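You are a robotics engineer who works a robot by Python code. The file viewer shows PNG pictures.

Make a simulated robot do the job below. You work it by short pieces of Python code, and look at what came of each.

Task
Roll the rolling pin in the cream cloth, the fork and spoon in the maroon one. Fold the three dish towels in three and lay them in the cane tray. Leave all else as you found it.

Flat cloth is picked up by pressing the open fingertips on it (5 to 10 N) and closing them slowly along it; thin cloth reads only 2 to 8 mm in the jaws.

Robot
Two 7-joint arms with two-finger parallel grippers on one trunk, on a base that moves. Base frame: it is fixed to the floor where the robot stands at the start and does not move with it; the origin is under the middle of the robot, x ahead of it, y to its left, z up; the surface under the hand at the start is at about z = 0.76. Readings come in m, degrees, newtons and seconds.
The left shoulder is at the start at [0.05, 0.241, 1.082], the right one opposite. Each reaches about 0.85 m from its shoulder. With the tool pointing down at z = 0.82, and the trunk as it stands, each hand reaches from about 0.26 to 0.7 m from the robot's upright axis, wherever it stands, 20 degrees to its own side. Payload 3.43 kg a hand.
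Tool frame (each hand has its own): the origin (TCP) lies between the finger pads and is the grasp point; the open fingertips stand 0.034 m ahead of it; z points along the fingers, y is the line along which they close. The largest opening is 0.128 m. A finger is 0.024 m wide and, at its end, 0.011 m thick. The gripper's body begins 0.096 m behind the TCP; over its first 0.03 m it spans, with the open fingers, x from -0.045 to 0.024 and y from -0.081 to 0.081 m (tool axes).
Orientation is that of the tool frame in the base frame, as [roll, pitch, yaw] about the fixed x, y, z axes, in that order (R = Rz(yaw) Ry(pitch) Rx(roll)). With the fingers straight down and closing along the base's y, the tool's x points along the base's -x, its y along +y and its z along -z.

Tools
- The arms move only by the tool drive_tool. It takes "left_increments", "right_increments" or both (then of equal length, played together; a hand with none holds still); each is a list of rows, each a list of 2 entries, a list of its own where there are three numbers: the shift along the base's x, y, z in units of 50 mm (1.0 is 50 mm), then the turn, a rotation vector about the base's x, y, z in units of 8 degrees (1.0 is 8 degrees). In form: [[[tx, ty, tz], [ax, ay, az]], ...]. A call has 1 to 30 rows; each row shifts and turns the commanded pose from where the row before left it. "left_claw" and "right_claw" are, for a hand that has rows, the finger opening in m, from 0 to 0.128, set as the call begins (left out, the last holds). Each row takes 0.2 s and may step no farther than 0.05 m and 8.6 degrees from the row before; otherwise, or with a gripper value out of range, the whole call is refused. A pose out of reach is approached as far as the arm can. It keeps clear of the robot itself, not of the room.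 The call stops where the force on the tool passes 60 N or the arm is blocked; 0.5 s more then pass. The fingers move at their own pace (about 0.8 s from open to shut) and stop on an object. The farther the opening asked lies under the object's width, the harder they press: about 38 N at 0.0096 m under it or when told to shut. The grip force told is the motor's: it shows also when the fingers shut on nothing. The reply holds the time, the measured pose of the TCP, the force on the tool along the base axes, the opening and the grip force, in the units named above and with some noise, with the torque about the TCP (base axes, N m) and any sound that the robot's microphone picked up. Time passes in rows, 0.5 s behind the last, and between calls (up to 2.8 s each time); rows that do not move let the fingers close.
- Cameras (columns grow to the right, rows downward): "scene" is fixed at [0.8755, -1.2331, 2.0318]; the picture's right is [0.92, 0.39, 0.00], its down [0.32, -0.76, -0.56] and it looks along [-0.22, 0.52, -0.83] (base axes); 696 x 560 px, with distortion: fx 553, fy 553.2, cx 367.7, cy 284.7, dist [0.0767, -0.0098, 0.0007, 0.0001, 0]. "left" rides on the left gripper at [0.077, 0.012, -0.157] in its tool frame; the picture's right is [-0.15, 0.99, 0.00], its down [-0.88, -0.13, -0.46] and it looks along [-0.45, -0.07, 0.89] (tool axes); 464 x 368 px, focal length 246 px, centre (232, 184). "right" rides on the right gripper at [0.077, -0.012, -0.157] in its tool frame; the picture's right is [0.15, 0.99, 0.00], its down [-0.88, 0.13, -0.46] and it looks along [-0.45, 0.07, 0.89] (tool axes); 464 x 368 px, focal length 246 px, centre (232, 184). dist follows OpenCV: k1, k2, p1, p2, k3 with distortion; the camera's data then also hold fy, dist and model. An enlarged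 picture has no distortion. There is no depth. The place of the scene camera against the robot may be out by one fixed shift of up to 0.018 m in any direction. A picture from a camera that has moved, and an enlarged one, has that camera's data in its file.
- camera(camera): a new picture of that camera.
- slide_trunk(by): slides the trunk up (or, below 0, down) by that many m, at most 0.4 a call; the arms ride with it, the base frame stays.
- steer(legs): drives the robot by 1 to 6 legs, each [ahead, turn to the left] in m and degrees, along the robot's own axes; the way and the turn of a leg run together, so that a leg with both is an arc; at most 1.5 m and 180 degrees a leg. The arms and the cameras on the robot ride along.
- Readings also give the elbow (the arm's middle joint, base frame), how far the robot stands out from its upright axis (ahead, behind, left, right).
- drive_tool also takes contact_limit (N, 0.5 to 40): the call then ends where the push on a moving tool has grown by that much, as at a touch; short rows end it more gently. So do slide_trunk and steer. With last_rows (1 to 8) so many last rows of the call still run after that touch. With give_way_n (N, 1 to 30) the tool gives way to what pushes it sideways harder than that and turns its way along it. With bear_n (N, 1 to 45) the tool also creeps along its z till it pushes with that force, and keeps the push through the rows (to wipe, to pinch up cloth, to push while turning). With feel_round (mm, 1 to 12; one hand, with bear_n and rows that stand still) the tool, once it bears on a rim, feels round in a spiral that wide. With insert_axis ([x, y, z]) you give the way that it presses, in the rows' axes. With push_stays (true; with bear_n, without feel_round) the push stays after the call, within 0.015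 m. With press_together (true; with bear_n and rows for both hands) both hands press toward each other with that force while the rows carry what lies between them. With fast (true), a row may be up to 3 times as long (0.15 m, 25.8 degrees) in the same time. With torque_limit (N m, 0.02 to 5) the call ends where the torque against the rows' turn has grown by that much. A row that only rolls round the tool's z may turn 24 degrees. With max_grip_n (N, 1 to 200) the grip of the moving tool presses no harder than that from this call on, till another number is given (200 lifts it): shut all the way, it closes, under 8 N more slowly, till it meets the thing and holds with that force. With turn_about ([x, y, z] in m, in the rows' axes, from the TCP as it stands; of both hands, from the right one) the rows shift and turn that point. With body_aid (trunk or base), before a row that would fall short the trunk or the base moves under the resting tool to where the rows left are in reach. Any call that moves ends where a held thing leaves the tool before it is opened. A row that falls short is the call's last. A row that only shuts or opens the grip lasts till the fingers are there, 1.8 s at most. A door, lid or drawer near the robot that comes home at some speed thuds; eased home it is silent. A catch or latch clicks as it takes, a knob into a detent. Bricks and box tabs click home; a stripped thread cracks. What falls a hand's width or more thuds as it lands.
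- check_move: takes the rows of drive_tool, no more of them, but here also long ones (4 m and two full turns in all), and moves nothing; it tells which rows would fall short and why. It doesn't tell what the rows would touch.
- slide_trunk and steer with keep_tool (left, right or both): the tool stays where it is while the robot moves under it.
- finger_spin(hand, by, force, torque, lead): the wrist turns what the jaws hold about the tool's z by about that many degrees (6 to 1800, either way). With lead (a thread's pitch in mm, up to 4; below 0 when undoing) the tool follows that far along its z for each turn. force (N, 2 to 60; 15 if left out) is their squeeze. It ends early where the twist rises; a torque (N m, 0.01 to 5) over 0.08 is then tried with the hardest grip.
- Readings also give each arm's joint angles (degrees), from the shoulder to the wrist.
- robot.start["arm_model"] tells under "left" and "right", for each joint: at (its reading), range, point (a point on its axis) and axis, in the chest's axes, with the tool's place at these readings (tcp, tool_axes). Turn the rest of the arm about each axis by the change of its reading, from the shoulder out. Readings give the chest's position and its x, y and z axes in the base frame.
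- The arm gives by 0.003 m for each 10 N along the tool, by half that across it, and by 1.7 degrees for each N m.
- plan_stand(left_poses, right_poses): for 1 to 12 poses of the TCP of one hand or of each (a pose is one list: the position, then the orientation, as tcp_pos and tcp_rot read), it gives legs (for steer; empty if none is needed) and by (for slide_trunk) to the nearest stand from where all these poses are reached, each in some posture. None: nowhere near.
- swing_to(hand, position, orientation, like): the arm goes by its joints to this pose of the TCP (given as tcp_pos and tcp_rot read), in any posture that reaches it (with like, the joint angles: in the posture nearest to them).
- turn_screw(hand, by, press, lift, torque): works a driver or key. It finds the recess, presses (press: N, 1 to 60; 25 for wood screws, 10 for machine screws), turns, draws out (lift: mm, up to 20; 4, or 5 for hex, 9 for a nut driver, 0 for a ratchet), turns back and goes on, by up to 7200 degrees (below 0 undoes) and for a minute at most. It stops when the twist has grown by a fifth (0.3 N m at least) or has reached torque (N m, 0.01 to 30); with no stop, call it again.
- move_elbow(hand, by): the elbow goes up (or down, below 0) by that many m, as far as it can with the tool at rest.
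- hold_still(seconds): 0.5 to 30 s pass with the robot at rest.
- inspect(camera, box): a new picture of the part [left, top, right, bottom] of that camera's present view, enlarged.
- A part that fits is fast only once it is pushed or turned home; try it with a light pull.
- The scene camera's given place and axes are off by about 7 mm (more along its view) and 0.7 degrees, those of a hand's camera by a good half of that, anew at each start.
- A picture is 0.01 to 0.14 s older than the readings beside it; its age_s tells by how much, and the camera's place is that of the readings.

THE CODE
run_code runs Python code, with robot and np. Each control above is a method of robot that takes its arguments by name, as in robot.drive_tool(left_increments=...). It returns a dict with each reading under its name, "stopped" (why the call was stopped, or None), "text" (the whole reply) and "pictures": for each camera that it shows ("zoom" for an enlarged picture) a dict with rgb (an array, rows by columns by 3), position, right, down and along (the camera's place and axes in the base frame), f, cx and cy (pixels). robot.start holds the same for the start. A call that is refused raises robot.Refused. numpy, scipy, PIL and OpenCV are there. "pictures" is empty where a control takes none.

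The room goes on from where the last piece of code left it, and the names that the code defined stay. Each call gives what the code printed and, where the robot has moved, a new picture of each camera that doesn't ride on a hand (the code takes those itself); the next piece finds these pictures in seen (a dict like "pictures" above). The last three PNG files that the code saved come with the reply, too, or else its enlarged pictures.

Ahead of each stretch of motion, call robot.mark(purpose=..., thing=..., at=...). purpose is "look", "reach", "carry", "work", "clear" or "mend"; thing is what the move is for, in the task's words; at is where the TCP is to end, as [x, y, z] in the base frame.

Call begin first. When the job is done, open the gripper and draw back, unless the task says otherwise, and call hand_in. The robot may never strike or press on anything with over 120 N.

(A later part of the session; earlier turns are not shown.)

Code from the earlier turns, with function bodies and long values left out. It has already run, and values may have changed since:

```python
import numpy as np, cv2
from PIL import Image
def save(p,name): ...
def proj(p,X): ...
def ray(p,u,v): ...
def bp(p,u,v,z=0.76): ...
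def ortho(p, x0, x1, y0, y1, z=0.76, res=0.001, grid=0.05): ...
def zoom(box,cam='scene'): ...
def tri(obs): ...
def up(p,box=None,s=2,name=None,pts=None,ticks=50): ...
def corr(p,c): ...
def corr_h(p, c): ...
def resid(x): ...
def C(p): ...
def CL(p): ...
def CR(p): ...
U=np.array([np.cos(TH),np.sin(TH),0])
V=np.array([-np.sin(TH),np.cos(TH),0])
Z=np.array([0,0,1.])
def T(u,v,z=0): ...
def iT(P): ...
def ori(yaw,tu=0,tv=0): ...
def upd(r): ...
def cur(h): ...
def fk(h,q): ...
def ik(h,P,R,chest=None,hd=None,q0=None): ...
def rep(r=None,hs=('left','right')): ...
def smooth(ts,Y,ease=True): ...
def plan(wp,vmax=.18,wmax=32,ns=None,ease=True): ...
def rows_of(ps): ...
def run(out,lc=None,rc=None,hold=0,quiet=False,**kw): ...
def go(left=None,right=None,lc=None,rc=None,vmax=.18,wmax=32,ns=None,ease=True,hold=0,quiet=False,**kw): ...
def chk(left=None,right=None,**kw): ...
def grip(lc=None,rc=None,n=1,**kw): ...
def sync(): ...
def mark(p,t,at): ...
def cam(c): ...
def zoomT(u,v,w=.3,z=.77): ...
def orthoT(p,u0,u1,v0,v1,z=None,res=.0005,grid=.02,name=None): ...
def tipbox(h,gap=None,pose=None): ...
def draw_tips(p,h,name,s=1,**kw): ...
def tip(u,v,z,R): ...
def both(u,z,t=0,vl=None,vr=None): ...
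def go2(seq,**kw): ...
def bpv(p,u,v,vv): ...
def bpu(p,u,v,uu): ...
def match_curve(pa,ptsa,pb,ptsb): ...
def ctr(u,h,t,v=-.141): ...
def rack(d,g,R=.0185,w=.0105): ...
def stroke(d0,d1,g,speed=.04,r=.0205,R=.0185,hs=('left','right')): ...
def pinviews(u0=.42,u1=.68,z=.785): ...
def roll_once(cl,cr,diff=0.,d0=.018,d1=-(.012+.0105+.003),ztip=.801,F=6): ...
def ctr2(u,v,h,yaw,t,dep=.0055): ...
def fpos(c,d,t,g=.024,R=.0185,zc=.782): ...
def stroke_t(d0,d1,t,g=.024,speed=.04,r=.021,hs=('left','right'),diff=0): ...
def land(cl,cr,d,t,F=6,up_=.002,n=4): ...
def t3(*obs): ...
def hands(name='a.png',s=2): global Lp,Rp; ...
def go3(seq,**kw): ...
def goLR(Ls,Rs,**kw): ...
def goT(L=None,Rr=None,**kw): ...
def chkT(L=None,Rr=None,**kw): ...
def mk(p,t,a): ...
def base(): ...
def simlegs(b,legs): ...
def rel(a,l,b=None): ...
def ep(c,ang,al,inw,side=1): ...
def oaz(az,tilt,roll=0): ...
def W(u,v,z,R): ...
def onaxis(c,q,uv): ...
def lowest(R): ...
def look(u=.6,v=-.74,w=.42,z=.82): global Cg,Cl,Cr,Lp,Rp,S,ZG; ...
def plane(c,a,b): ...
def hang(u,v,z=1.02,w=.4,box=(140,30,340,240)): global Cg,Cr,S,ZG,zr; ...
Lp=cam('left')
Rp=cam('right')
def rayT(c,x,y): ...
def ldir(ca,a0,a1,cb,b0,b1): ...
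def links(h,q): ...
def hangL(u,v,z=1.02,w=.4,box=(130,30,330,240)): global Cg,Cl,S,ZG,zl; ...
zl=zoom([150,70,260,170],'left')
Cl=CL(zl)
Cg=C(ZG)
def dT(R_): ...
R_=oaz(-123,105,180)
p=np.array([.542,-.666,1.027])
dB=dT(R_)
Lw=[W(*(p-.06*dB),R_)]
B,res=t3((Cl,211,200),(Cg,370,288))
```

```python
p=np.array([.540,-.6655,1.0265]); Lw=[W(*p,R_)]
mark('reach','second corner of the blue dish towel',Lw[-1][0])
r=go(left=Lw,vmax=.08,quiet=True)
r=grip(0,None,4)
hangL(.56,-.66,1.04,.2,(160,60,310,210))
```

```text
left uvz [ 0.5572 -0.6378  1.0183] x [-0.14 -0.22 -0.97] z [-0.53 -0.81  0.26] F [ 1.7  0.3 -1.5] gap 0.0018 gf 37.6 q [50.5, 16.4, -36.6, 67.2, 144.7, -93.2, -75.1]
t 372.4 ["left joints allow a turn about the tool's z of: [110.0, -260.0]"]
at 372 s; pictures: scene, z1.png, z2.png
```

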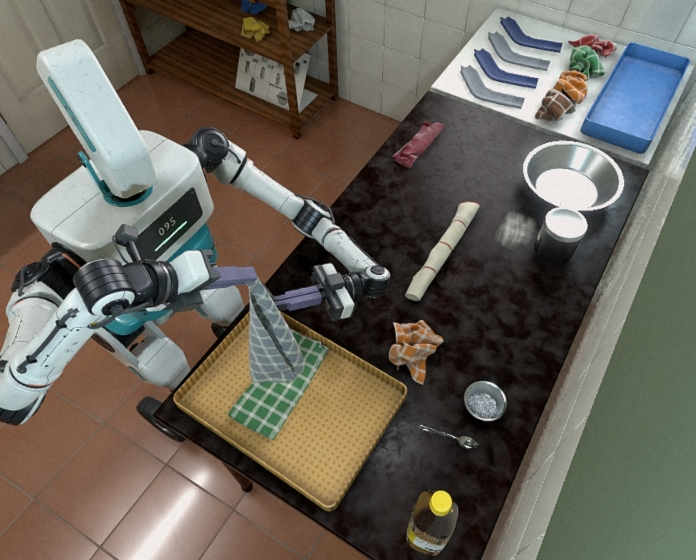

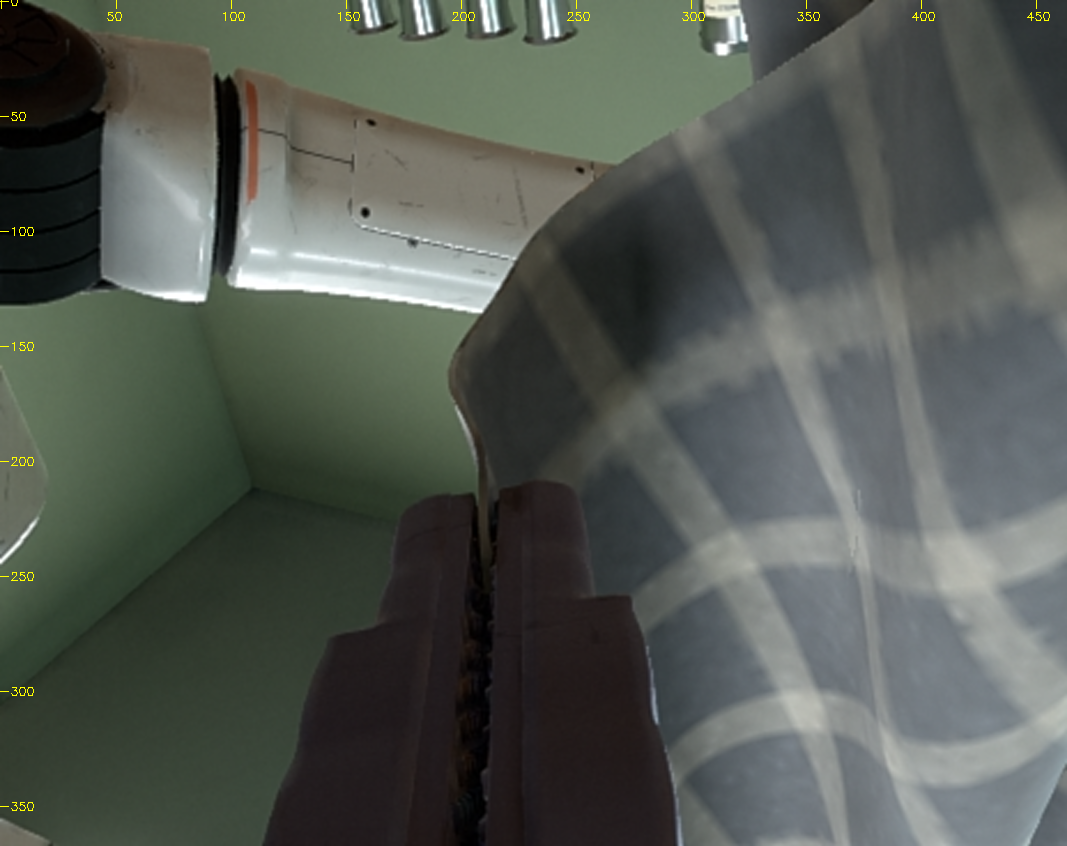

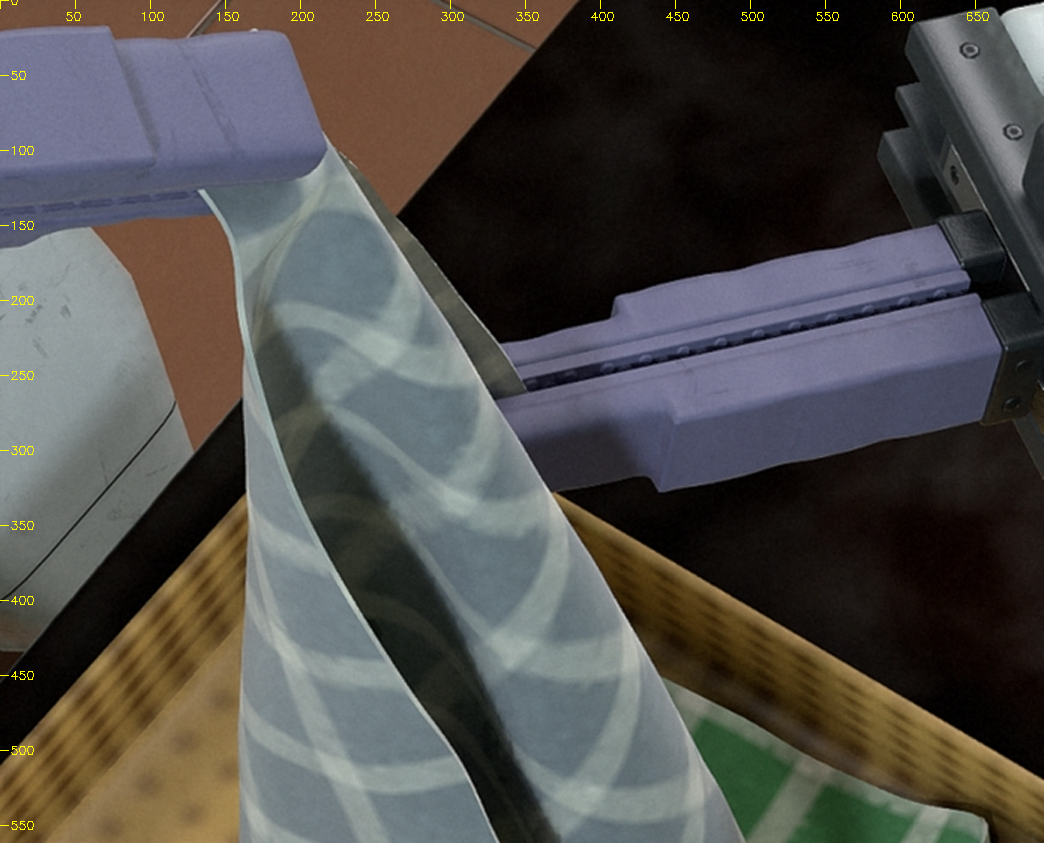

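```python
def pair(u,z,tu,half=.11,vc=-.728,tv=38,du=0,dz=0,yl=90,yr=90):
    return W(u+du/2,vc+half,z+dz/2,ori(yl,tu,-tv)),W(u-du/2,vc-half,z-dz/2,ori(yr,tu,tv))
Lw=[W(.59,-.618,1.14,oaz(-95,68,180)),pair(.68,1.15,20,.107)[0]]
Rw=[W(.61,-.785,1.225,oaz(72,47,42)),pair(.68,1.15,20,.107)[1]]
chk(left=Lw,right=Rw,vmax=.14)
for u,z,tu in [(.68,1.15,20),(.78,1.10,30),(.78,1.10,38),(.66,.98,15),(.78,.87,15),(.80,.87,20),(.68,.78,28)]:
    l,r_=pair(u,z,tu); print(u,z,tu,ik('left',*l,q0=[90,50,-60,80,110,-80,-60]),ik('right',*r_,q0=[90,50,-60,80,110,-80,110]))
```

```text
14 rows: every row is in reach
0.68 1.15 20 (array([107.,  29., -65.,  76., 104., -83., -35.]), np.float64(0.0), np.float64(0.0)) (array([105.,  44., -61.,  71., 110., -93., 127.]), np.float64(0.0), np.float64(0.0))
0.78 1.1 30 (array([100.,  25., -67.,  68.,  94., -70., -45.]), np.float64(0.0), np.float64(0.0)) (array([ 98.,  40., -63.,  63., 103., -78., 116.]), np.float64(0.0), np.float64(0.0))
0.78 1.1 38 (array([ 97.,  30., -67.,  79.,  85., -64., -39.]), np.float64(0.0), np.float64(0.0)) (array([ 94.,  46., -61.,  76.,  99., -69., 120.]), np.float64(0.0), np.float64(0.0))
0.66 0.98 15 (array([ 88.,  38., -68.,  95.,  98., -71., -33.]), np.float64(0.0), np.float64(0.0)) (array([ 85.,  56., -64.,  90., 110., -78., 125.]), np.float64(0.0), np.float64(0.0))
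0.78 0.87 15 (array([ 80.,  23., -71.,  59.,  98., -65., -60.]), np.float64(0.0), np.float64(0.0)) (array([ 79.,  36., -67.,  53., 106., -74., 101.]), np.float64(0.0), np.float64(0.0))
0.8 0.87 20 (array([ 80.,  23., -71.,  60.,  96., -60., -60.]), np.float64(0.0), np.float64(0.0)) (array([ 78.,  36., -66.,  54., 105., -69., 100.]), np.float64(0.0), np.float64(0.0))
0.68 0.78 28 (array([ 57.,  40., -68., 102.,  63., -47., -33.]), np.float64(0.0), np.float64(0.0)) (array([ 59.,  62., -71.,  98.,  97., -40., 113.]), np.float64(0.0), np.float64(0.0))
at 372 s; pictures: scene
```

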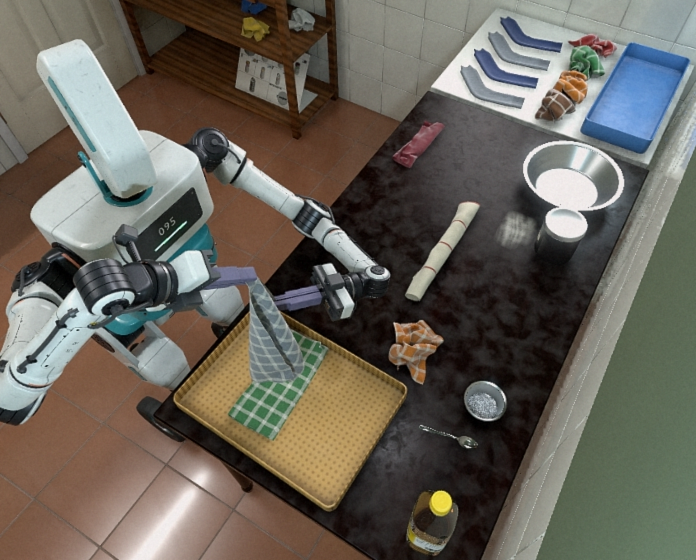

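```python
l,r_=pair(.745,1.145,28,.107)
Lw=[W(.61,-.618,1.14,oaz(-90,68,178)),l]
Rw=[W(.63,-.785,1.22,oaz(70,47,44)),r_]
chk(left=Lw,right=Rw,vmax=.14)
mark('carry','blue dish towel',l[0])
r=go(left=Lw,right=Rw,vmax=.14,hold=3)
```

```text
14 rows: every row is in reach
left uvz [ 0.7295 -0.6012  1.168 ] x [ 0.16  0.79 -0.59] z [ 0.44 -0.59 -0.68] F [ 0.2 -0.3  0.2] gap 0.0018 gf 38.2 q [101.8, 24.2, -60.0, 69.6, 92.4, -79.1, -40.9]
right uvz [ 0.7302 -0.8549  1.1683] x [-0.16  0.79  0.59] z [ 0.43  0.59 -0.68] F [0.3 0.3 0. ] gap 0.0018 gf 38.5 q [110.3, 42.5, -75.7, 64.9, 113.8, -79.0, 118.5]
t 375.9 ["left joints allow a turn about the tool's z of: [130.0, -210.0]", "right joints allow a turn about the tool's z of: [50.0, -290.0]"]
at 376 s; pictures: scene
```

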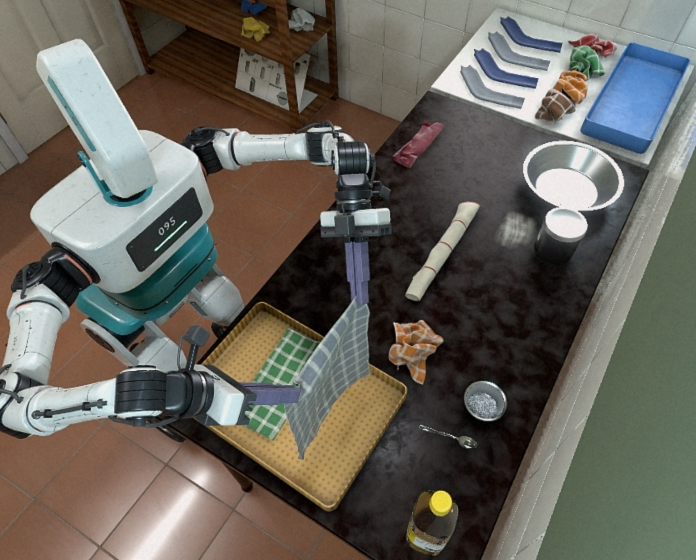

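```python
look(.75,-.73,.5,.95)
Image.fromarray(np.hstack([up(Lp,None,1.6),up(Rp,None,1.6)])).save('a.png')
```

```text
at 378 s; pictures: z2.png, a.png
```

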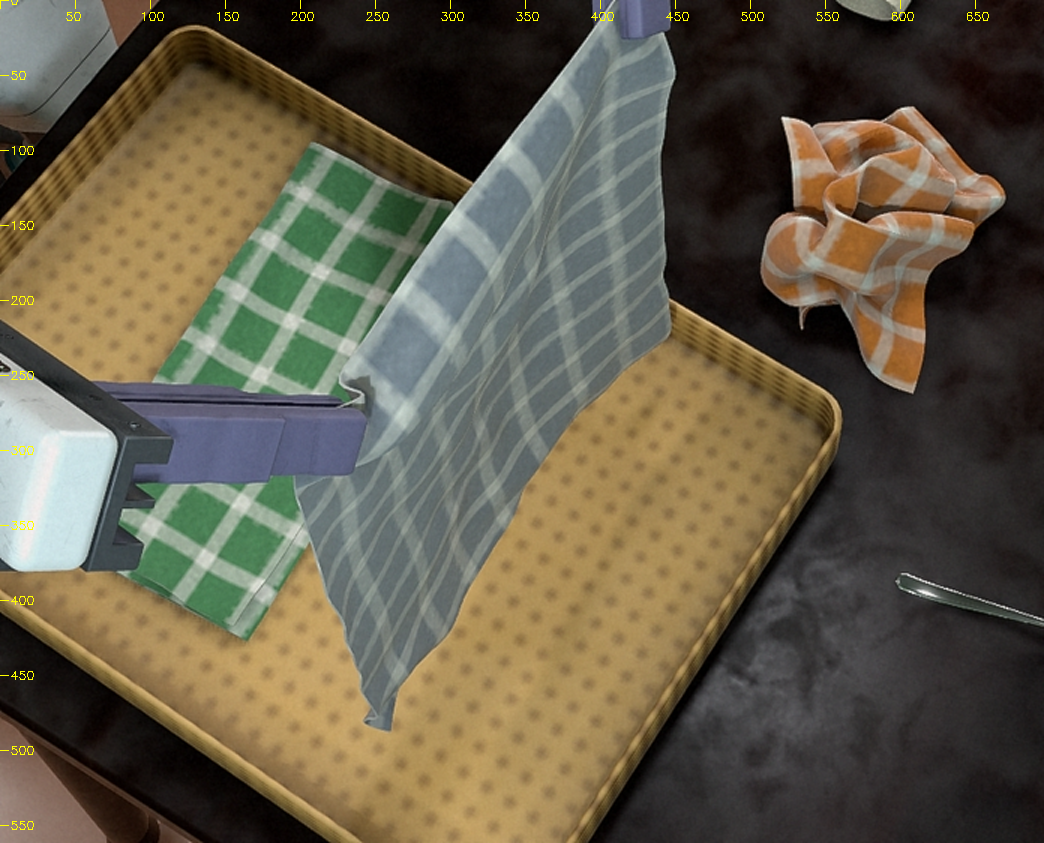

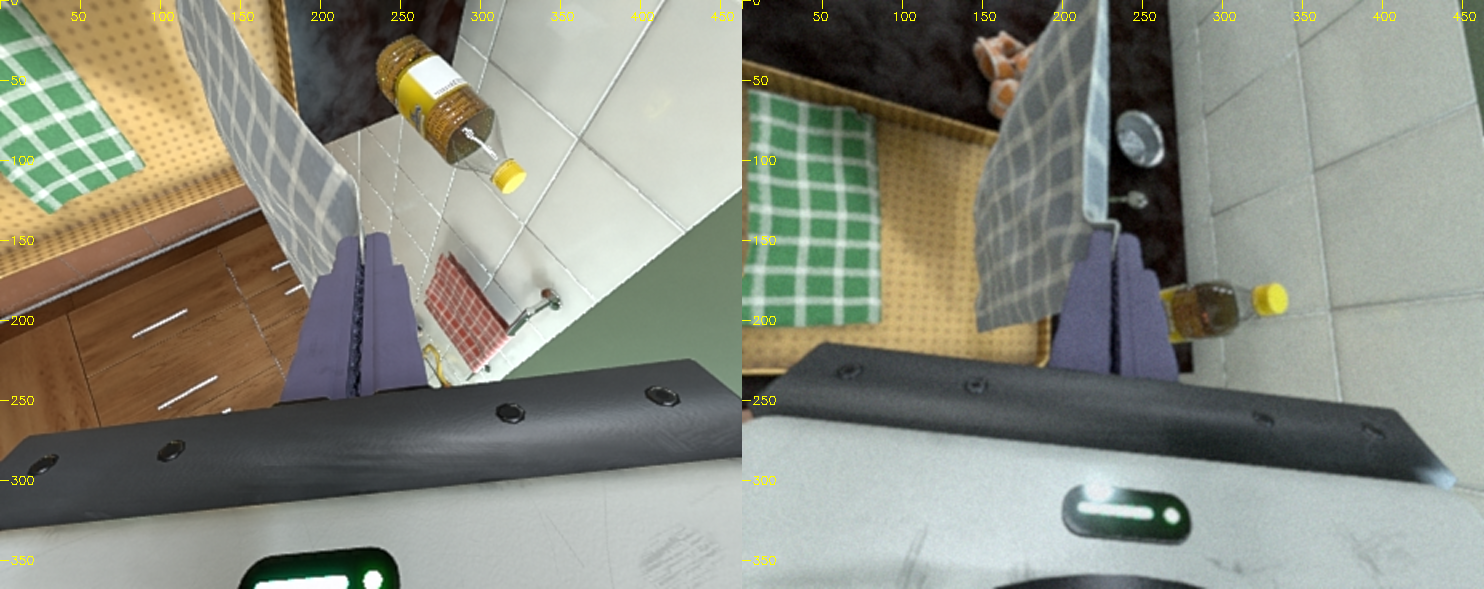

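```python
zr=zoom([120,60,260,220],'right'); up(zr,None,2.2,'z1.png'); Cr=CR(zr)
ZG=zoomT(.75,-.73,.36,.87); up(ZG,None,1.5,'z2.png'); Cg=C(ZG)
```

```text
at 379 s; pictures: z1.png, z2.png
```

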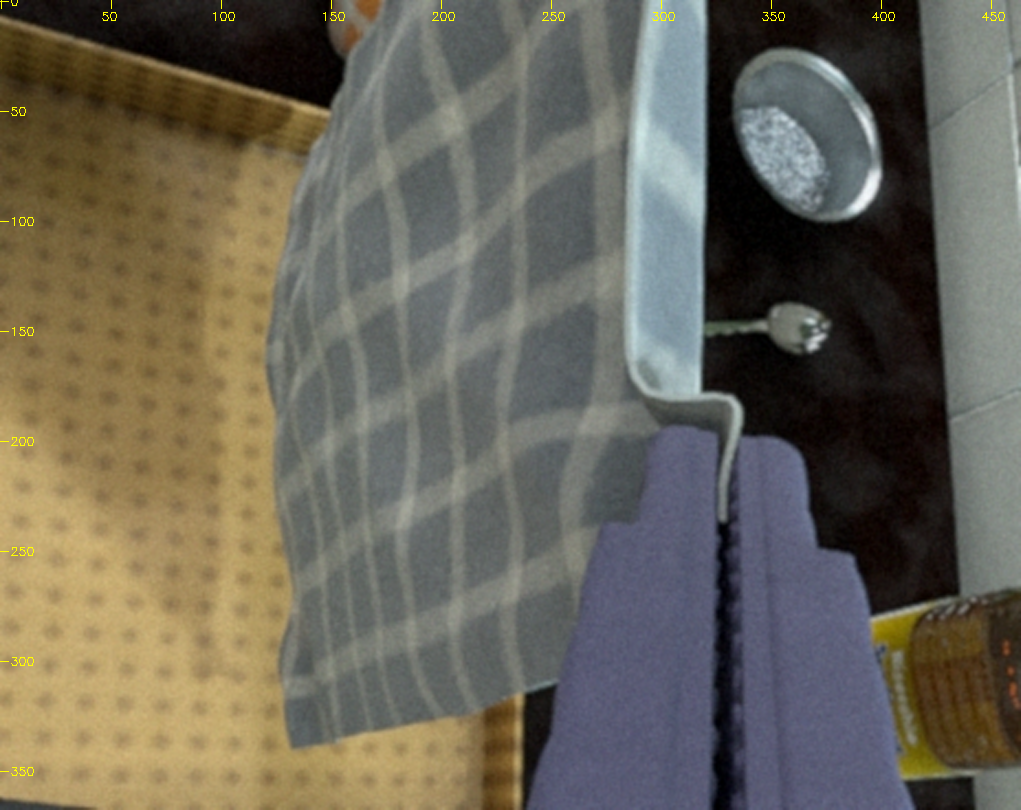

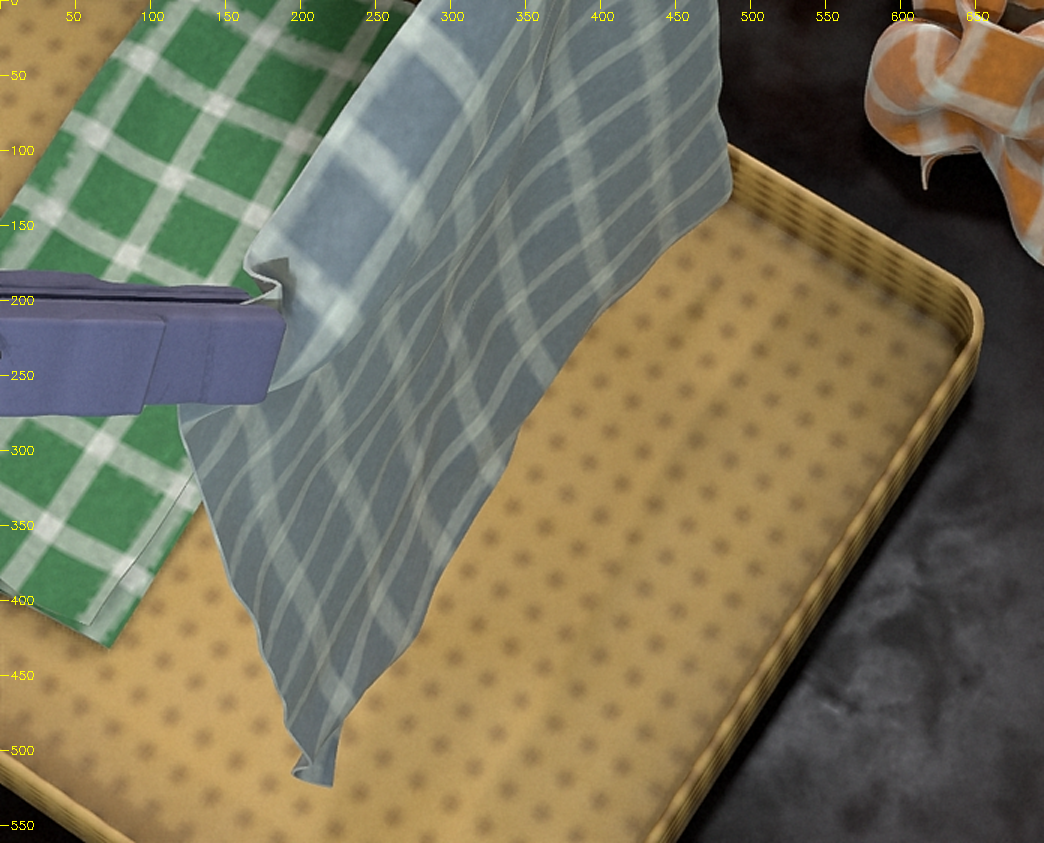

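```python
print(t3((Cr,133,339),(Cg,222,523)),t3((Cr,133,339),(Cg,195,513)))
match_curve(Cg,[(228,480),(275,425),(297,370),(335,315),(367,258),(398,212),(440,170),(488,132)],Cr,[(133,339),(127,305),(133,280),(125,230),(122,160),(130,115),(140,75),(160,35),(175,0)])
print()
match_curve(Cr,[(150,336),(170,332),(195,327),(215,323),(238,316)],Cg,[(200,505),(190,480),(172,420),(150,375),(133,315),(120,275)])
z3=zoomT(.75,-.86,.12,.83); up(z3,None,1.3,'z2.png')
```

```text
(array([ 0.7507, -0.8521,  0.8207]), np.float64(0.0014)) (array([ 0.7439, -0.8571,  0.847 ]), np.float64(0.002))
(228, 480) [ 0.744  -0.8337  0.831 ] 0.0001
(275, 425) [ 0.747  -0.7971  0.8253] 0.0
(297, 370) [ 0.7412 -0.7678  0.8278] 0.0001
(335, 315) [ 0.7398 -0.7307  0.8201] 0.0001
(367, 258) [ 0.7374 -0.696   0.8217] 0.0
(398, 212) [ 0.7398 -0.6687  0.8307] 0.0
(440, 170) [ 0.7457 -0.6358  0.829 ] 0.0001
(488, 132) [ 0.7553 -0.6017  0.8255] 0.0

(150, 336) [ 0.744  -0.857   0.9029] 0.0
(170, 332) [ 0.7446 -0.858   0.951 ] 0.0
(195, 327) [ 0.7438 -0.8594  1.0038] 0.0
(215, 323) [ 0.7419 -0.8607  1.0415] 0.0
(238, 316) [ 0.7415 -0.8603  1.0728] 0.0
at 379 s; pictures: z2.png
```

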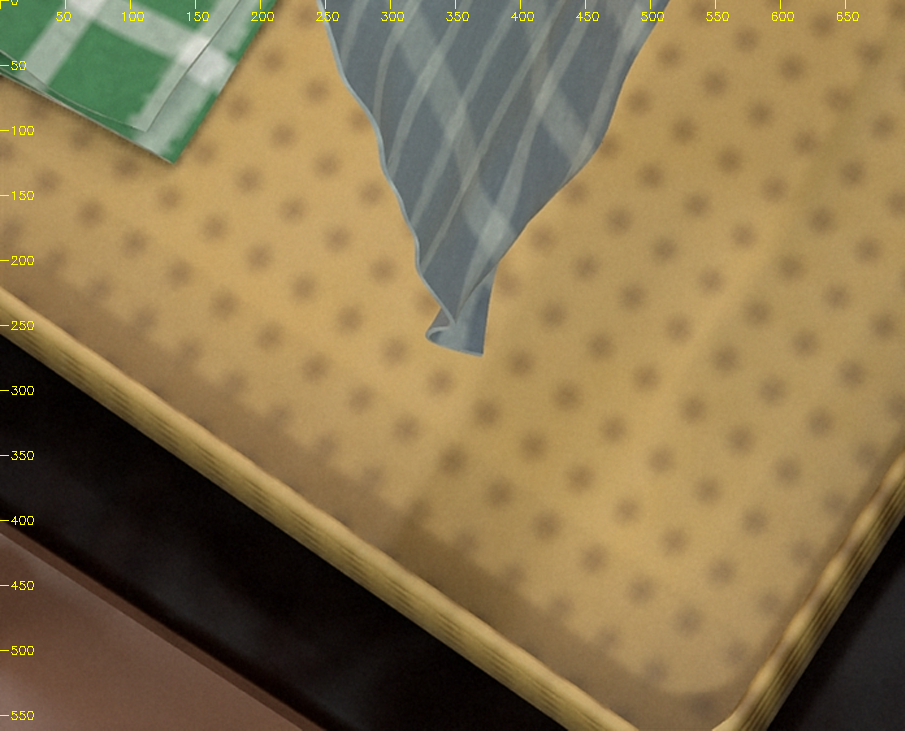

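```python
def pair(u,z,tu,half=.11,vc=-.727,tvl=38,tvr=44,du=0,dz=0,yl=90,yr=90):
    return W(u+du/2,vc+half,z+dz/2,ori(yl,tu,-tvl)),W(u-du/2,vc-half,z-dz/2,ori(yr,tu,tvr))
def pth(pts,**kw):
    a=[pair(*p[:3],**{**kw,**(p[3] if len(p)>3 else {})}) for p in pts]
    return [x[0] for x in a],[x[1] for x in a]
Lw,Rw=pth([(.795,1.11,30),(.792,1.087,29),(.765,1.068,26),(.72,1.028,20),(.667,.977,14)])
chk(left=Lw,right=Rw,ns=[5,3,3,4,5])
mark('work','blue dish towel: lay the first third in the cane tray',Lw[-1][0])
r=go(left=Lw,right=Rw,ns=[5,3,3,4,5])
```

```text
20 rows: every row is in reach
left uvz [ 0.6586 -0.5954  1.0026] x [ 0.08  0.79 -0.61] z [ 0.22 -0.61 -0.76] F [ 0.6 -1.7 -1.5] gap 0.0018 gf 38.4 q [84.0, 36.0, -63.0, 92.4, 95.8, -74.1, -34.8]
right uvz [ 0.6593 -0.8602  1.0004] x [-0.09  0.72  0.69] z [ 0.22  0.69 -0.69] F [ 0.4  1.6 -0.5] gap 0.0018 gf 37.8 q [91.2, 58.3, -76.8, 86.4, 122.4, -70.9, 116.1]
t 383.2 ["left joints allow a turn about the tool's z of: [130.0, -210.0]", "right joints allow a turn about the tool's z of: [60.0, -290.0]"]
at 383 s; pictures: scene
```

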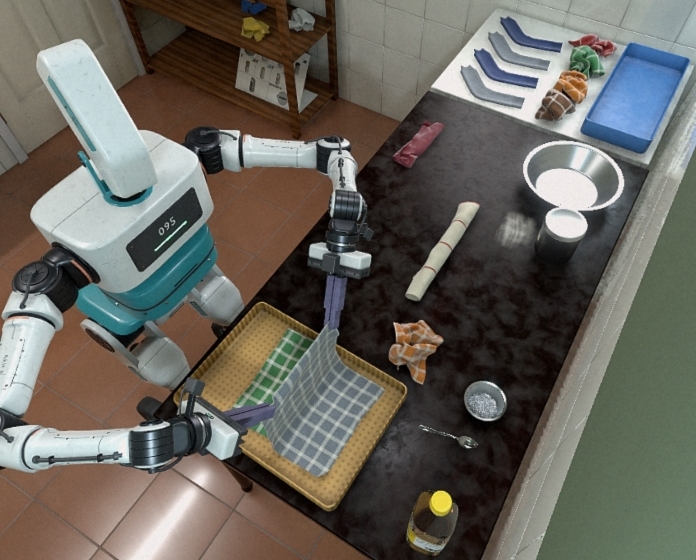

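```python
look(.73,-.73,.42,.80)
orthoT(Cg,.58,.86,-.90,-.55,.767,.0004,name='o.png');
```

```text
at 384 s; pictures: z2.png, a.png, o.png
```

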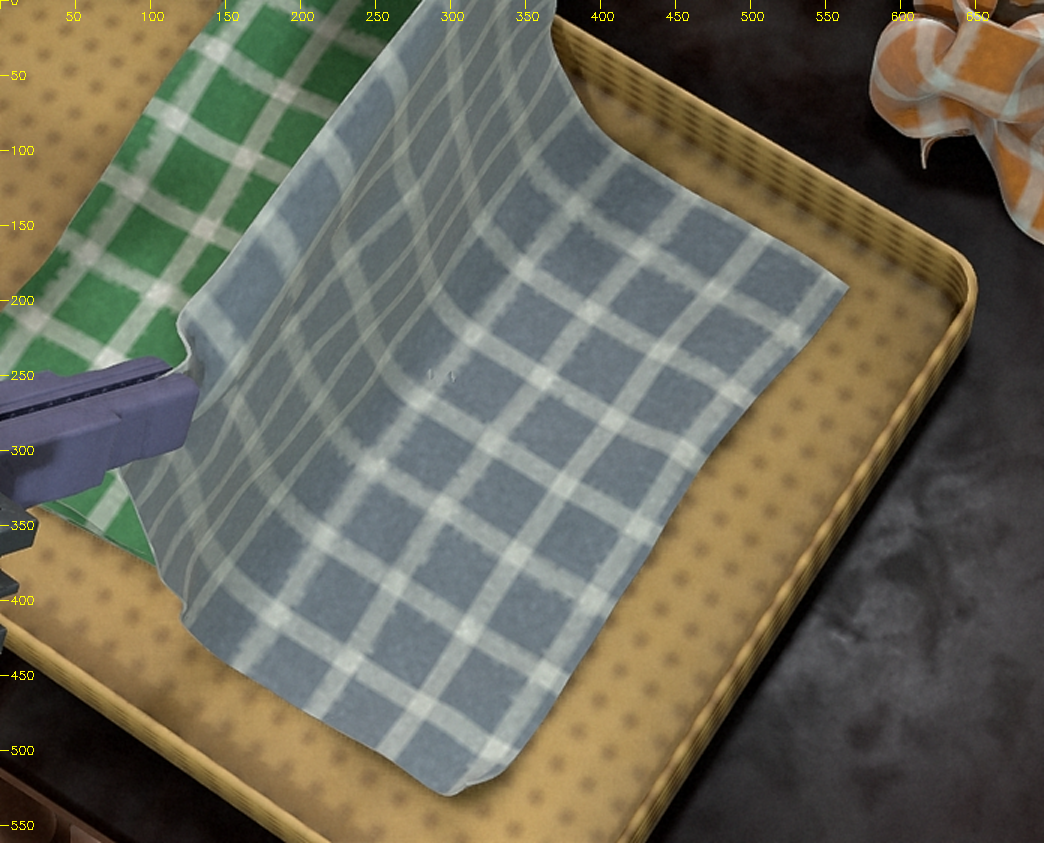

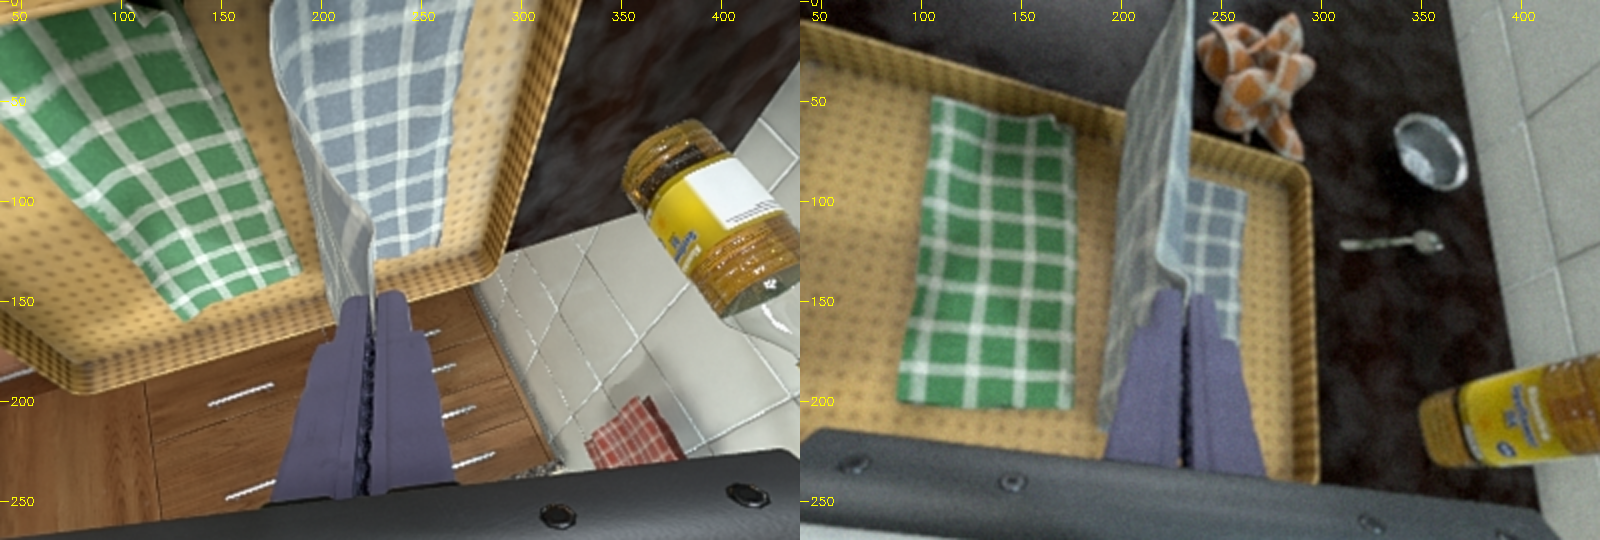

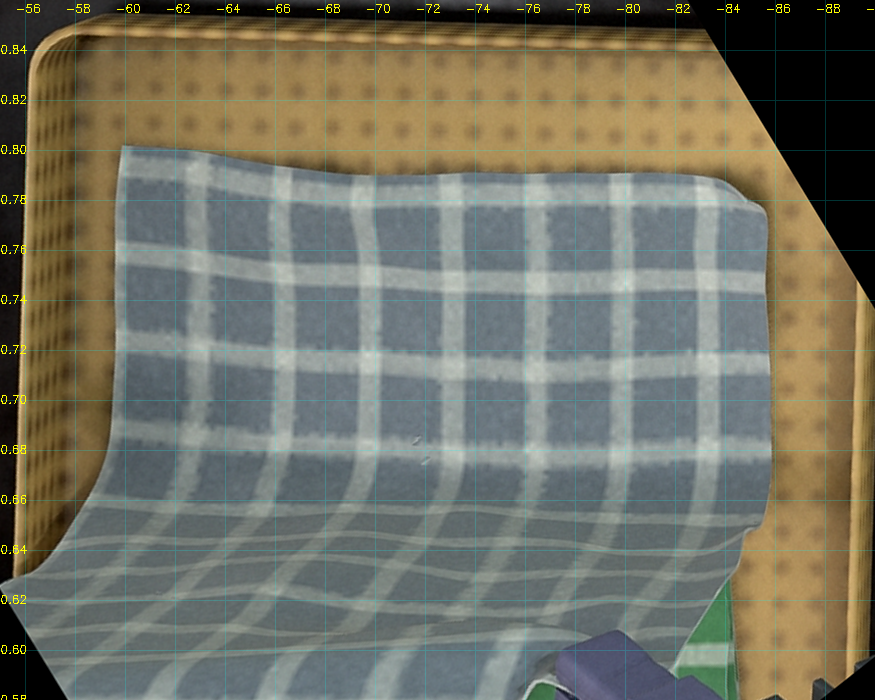

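```python
Lw,Rw=pth([(.69,.958,13),(.745,.912,13),(.80,.864,16)],du=.004)
chk(left=Lw,right=Rw,ns=[3,4,5])
mark('work','blue dish towel: fold the middle third',Lw[-1][0])
r=go(left=Lw,right=Rw,ns=[3,4,5])
```

```text
12 rows: every row is in reach
left uvz [ 0.7925 -0.5965  0.889 ] x [ 0.09  0.79 -0.61] z [ 0.25 -0.61 -0.75] F [-0.5 -0.7 -0.5] gap 0.0018 gf 37.9 q [77.5, 18.3, -63.8, 51.5, 92.9, -67.1, -64.2]
right uvz [ 0.789  -0.8601  0.8878] x [-0.1   0.72  0.68] z [ 0.25  0.69 -0.69] F [-0.9  0.9 -0.1] gap 0.0018 gf 38.2 q [81.4, 33.2, -75.2, 42.3, 120.8, -71.4, 90.5]
t 386.7 ["left joints allow a turn about the tool's z of: [100.0, -240.0]", "right joints allow a turn about the tool's z of: [80.0, -260.0]"]
at 387 s; pictures: scene
```

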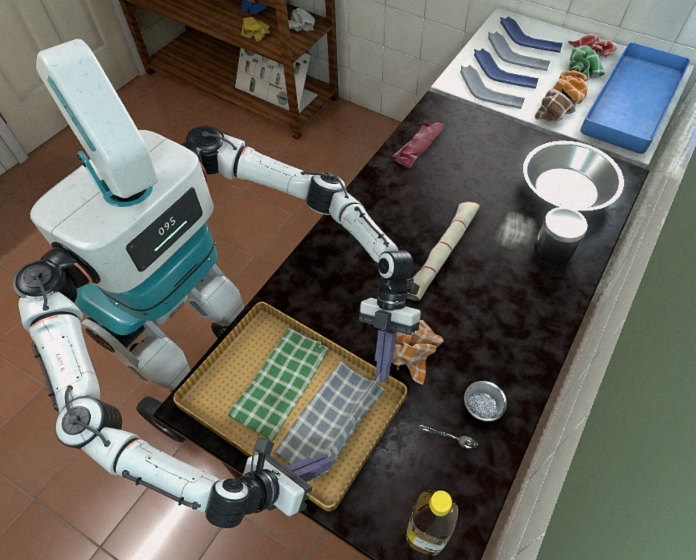

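```python
look(.73,-.73,.42,.80)
orthoT(Cg,.58,.86,-.90,-.55,.772,.0004,name='o.png');
```

```text
at 387 s; pictures: z2.png, a.png, o.png
```

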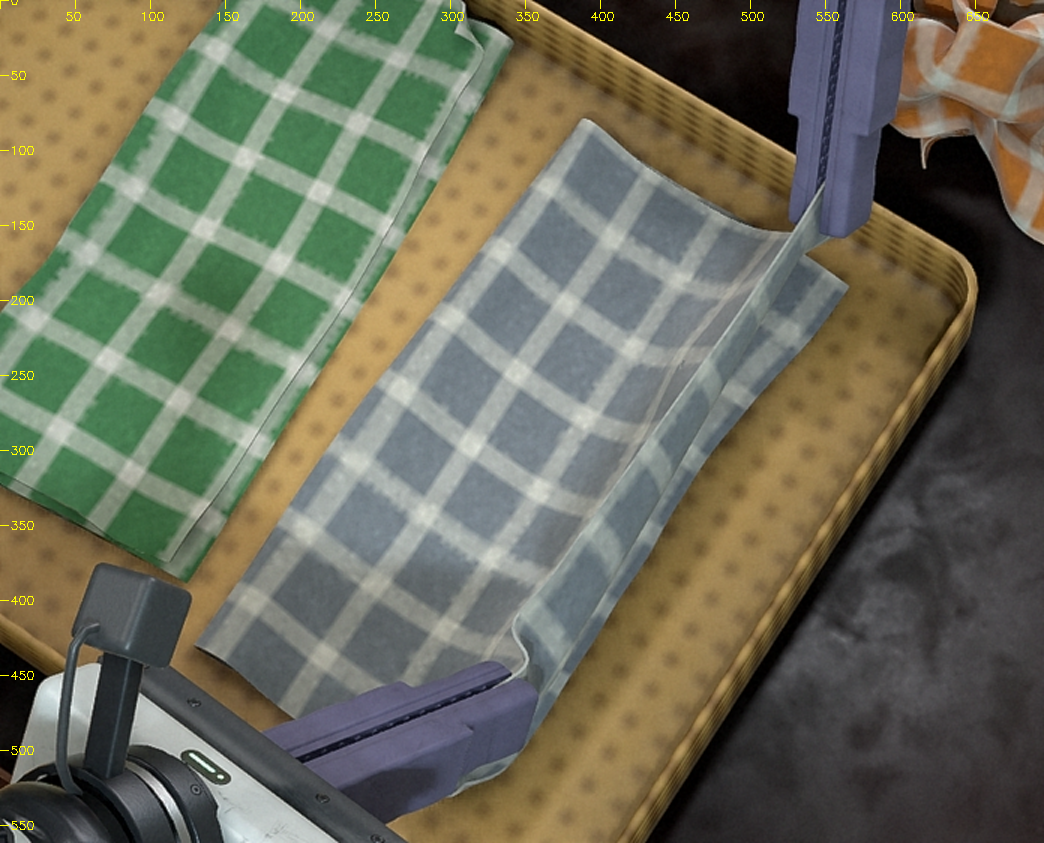

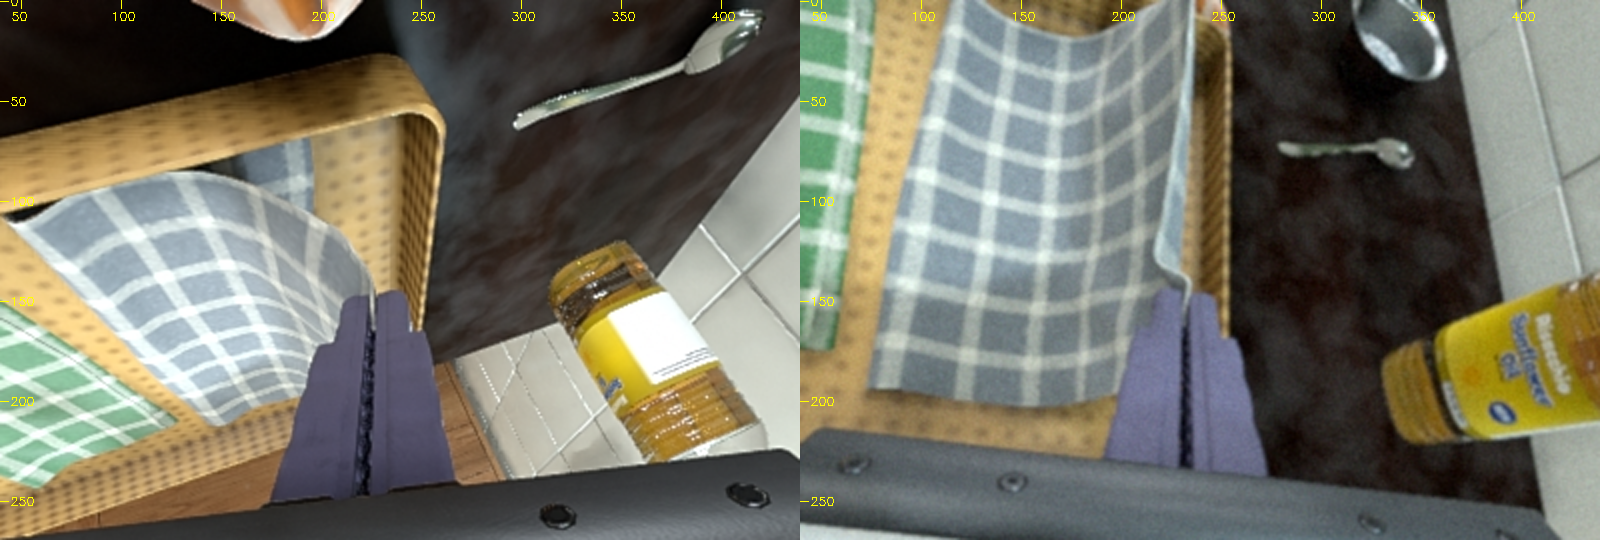

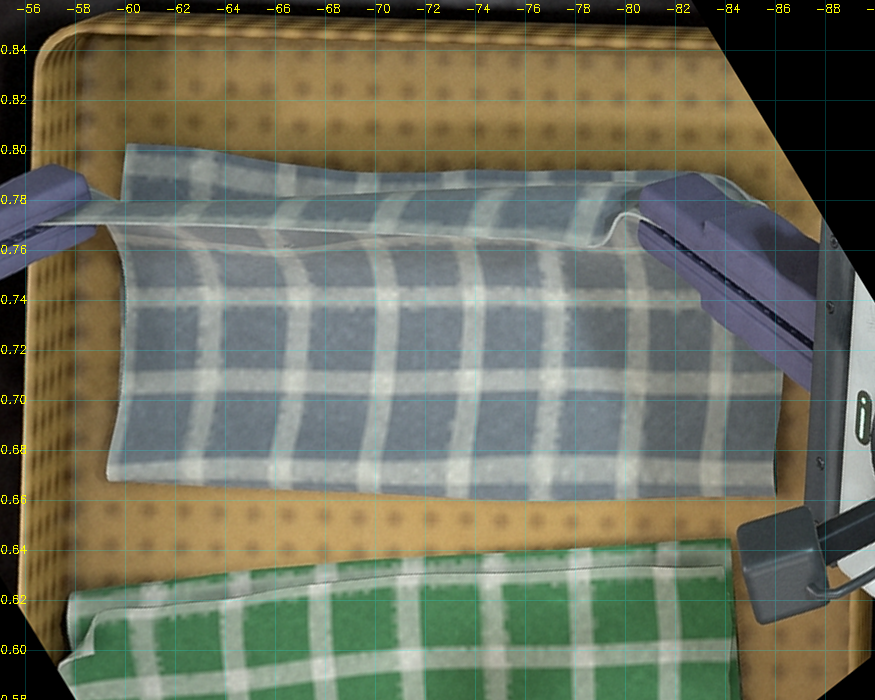

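```python
Lw,Rw=pth([(.829,.860,24)],du=.006)
chk(left=Lw,right=Rw,ns=[5])
mark('work','blue dish towel: fold the middle third',Lw[-1][0])
r=go(left=Lw,right=Rw,ns=[5])
look(.73,-.73,.42,.80)
orthoT(Cg,.58,.86,-.90,-.55,.772,.0004,name='o.png');
```

```text
5 rows: every row is in reach
left uvz [ 0.8185 -0.5962  0.8838] x [ 0.13  0.79 -0.59] z [ 0.37 -0.6  -0.71] F [ 0.1 -0.8 -0.9] gap 0.0018 gf 37.9 q [76.8, 18.7, -65.7, 52.1, 90.6, -58.5, -65.7]
right uvz [ 0.8131 -0.8597  0.8819] x [-0.15  0.72  0.67] z [ 0.37  0.67 -0.64] F [ 1.1  1.3 -0.9] gap 0.0018 gf 37.9 q [80.1, 34.1, -76.6, 44.3, 122.4, -61.9, 87.0]
t 388.4 ["left joints allow a turn about the tool's z of: [100.0, -230.0]", "right joints allow a turn about the tool's z of: [90.0, -260.0]"]
at 388 s; pictures: scene, z2.png, a.png, o.png
```

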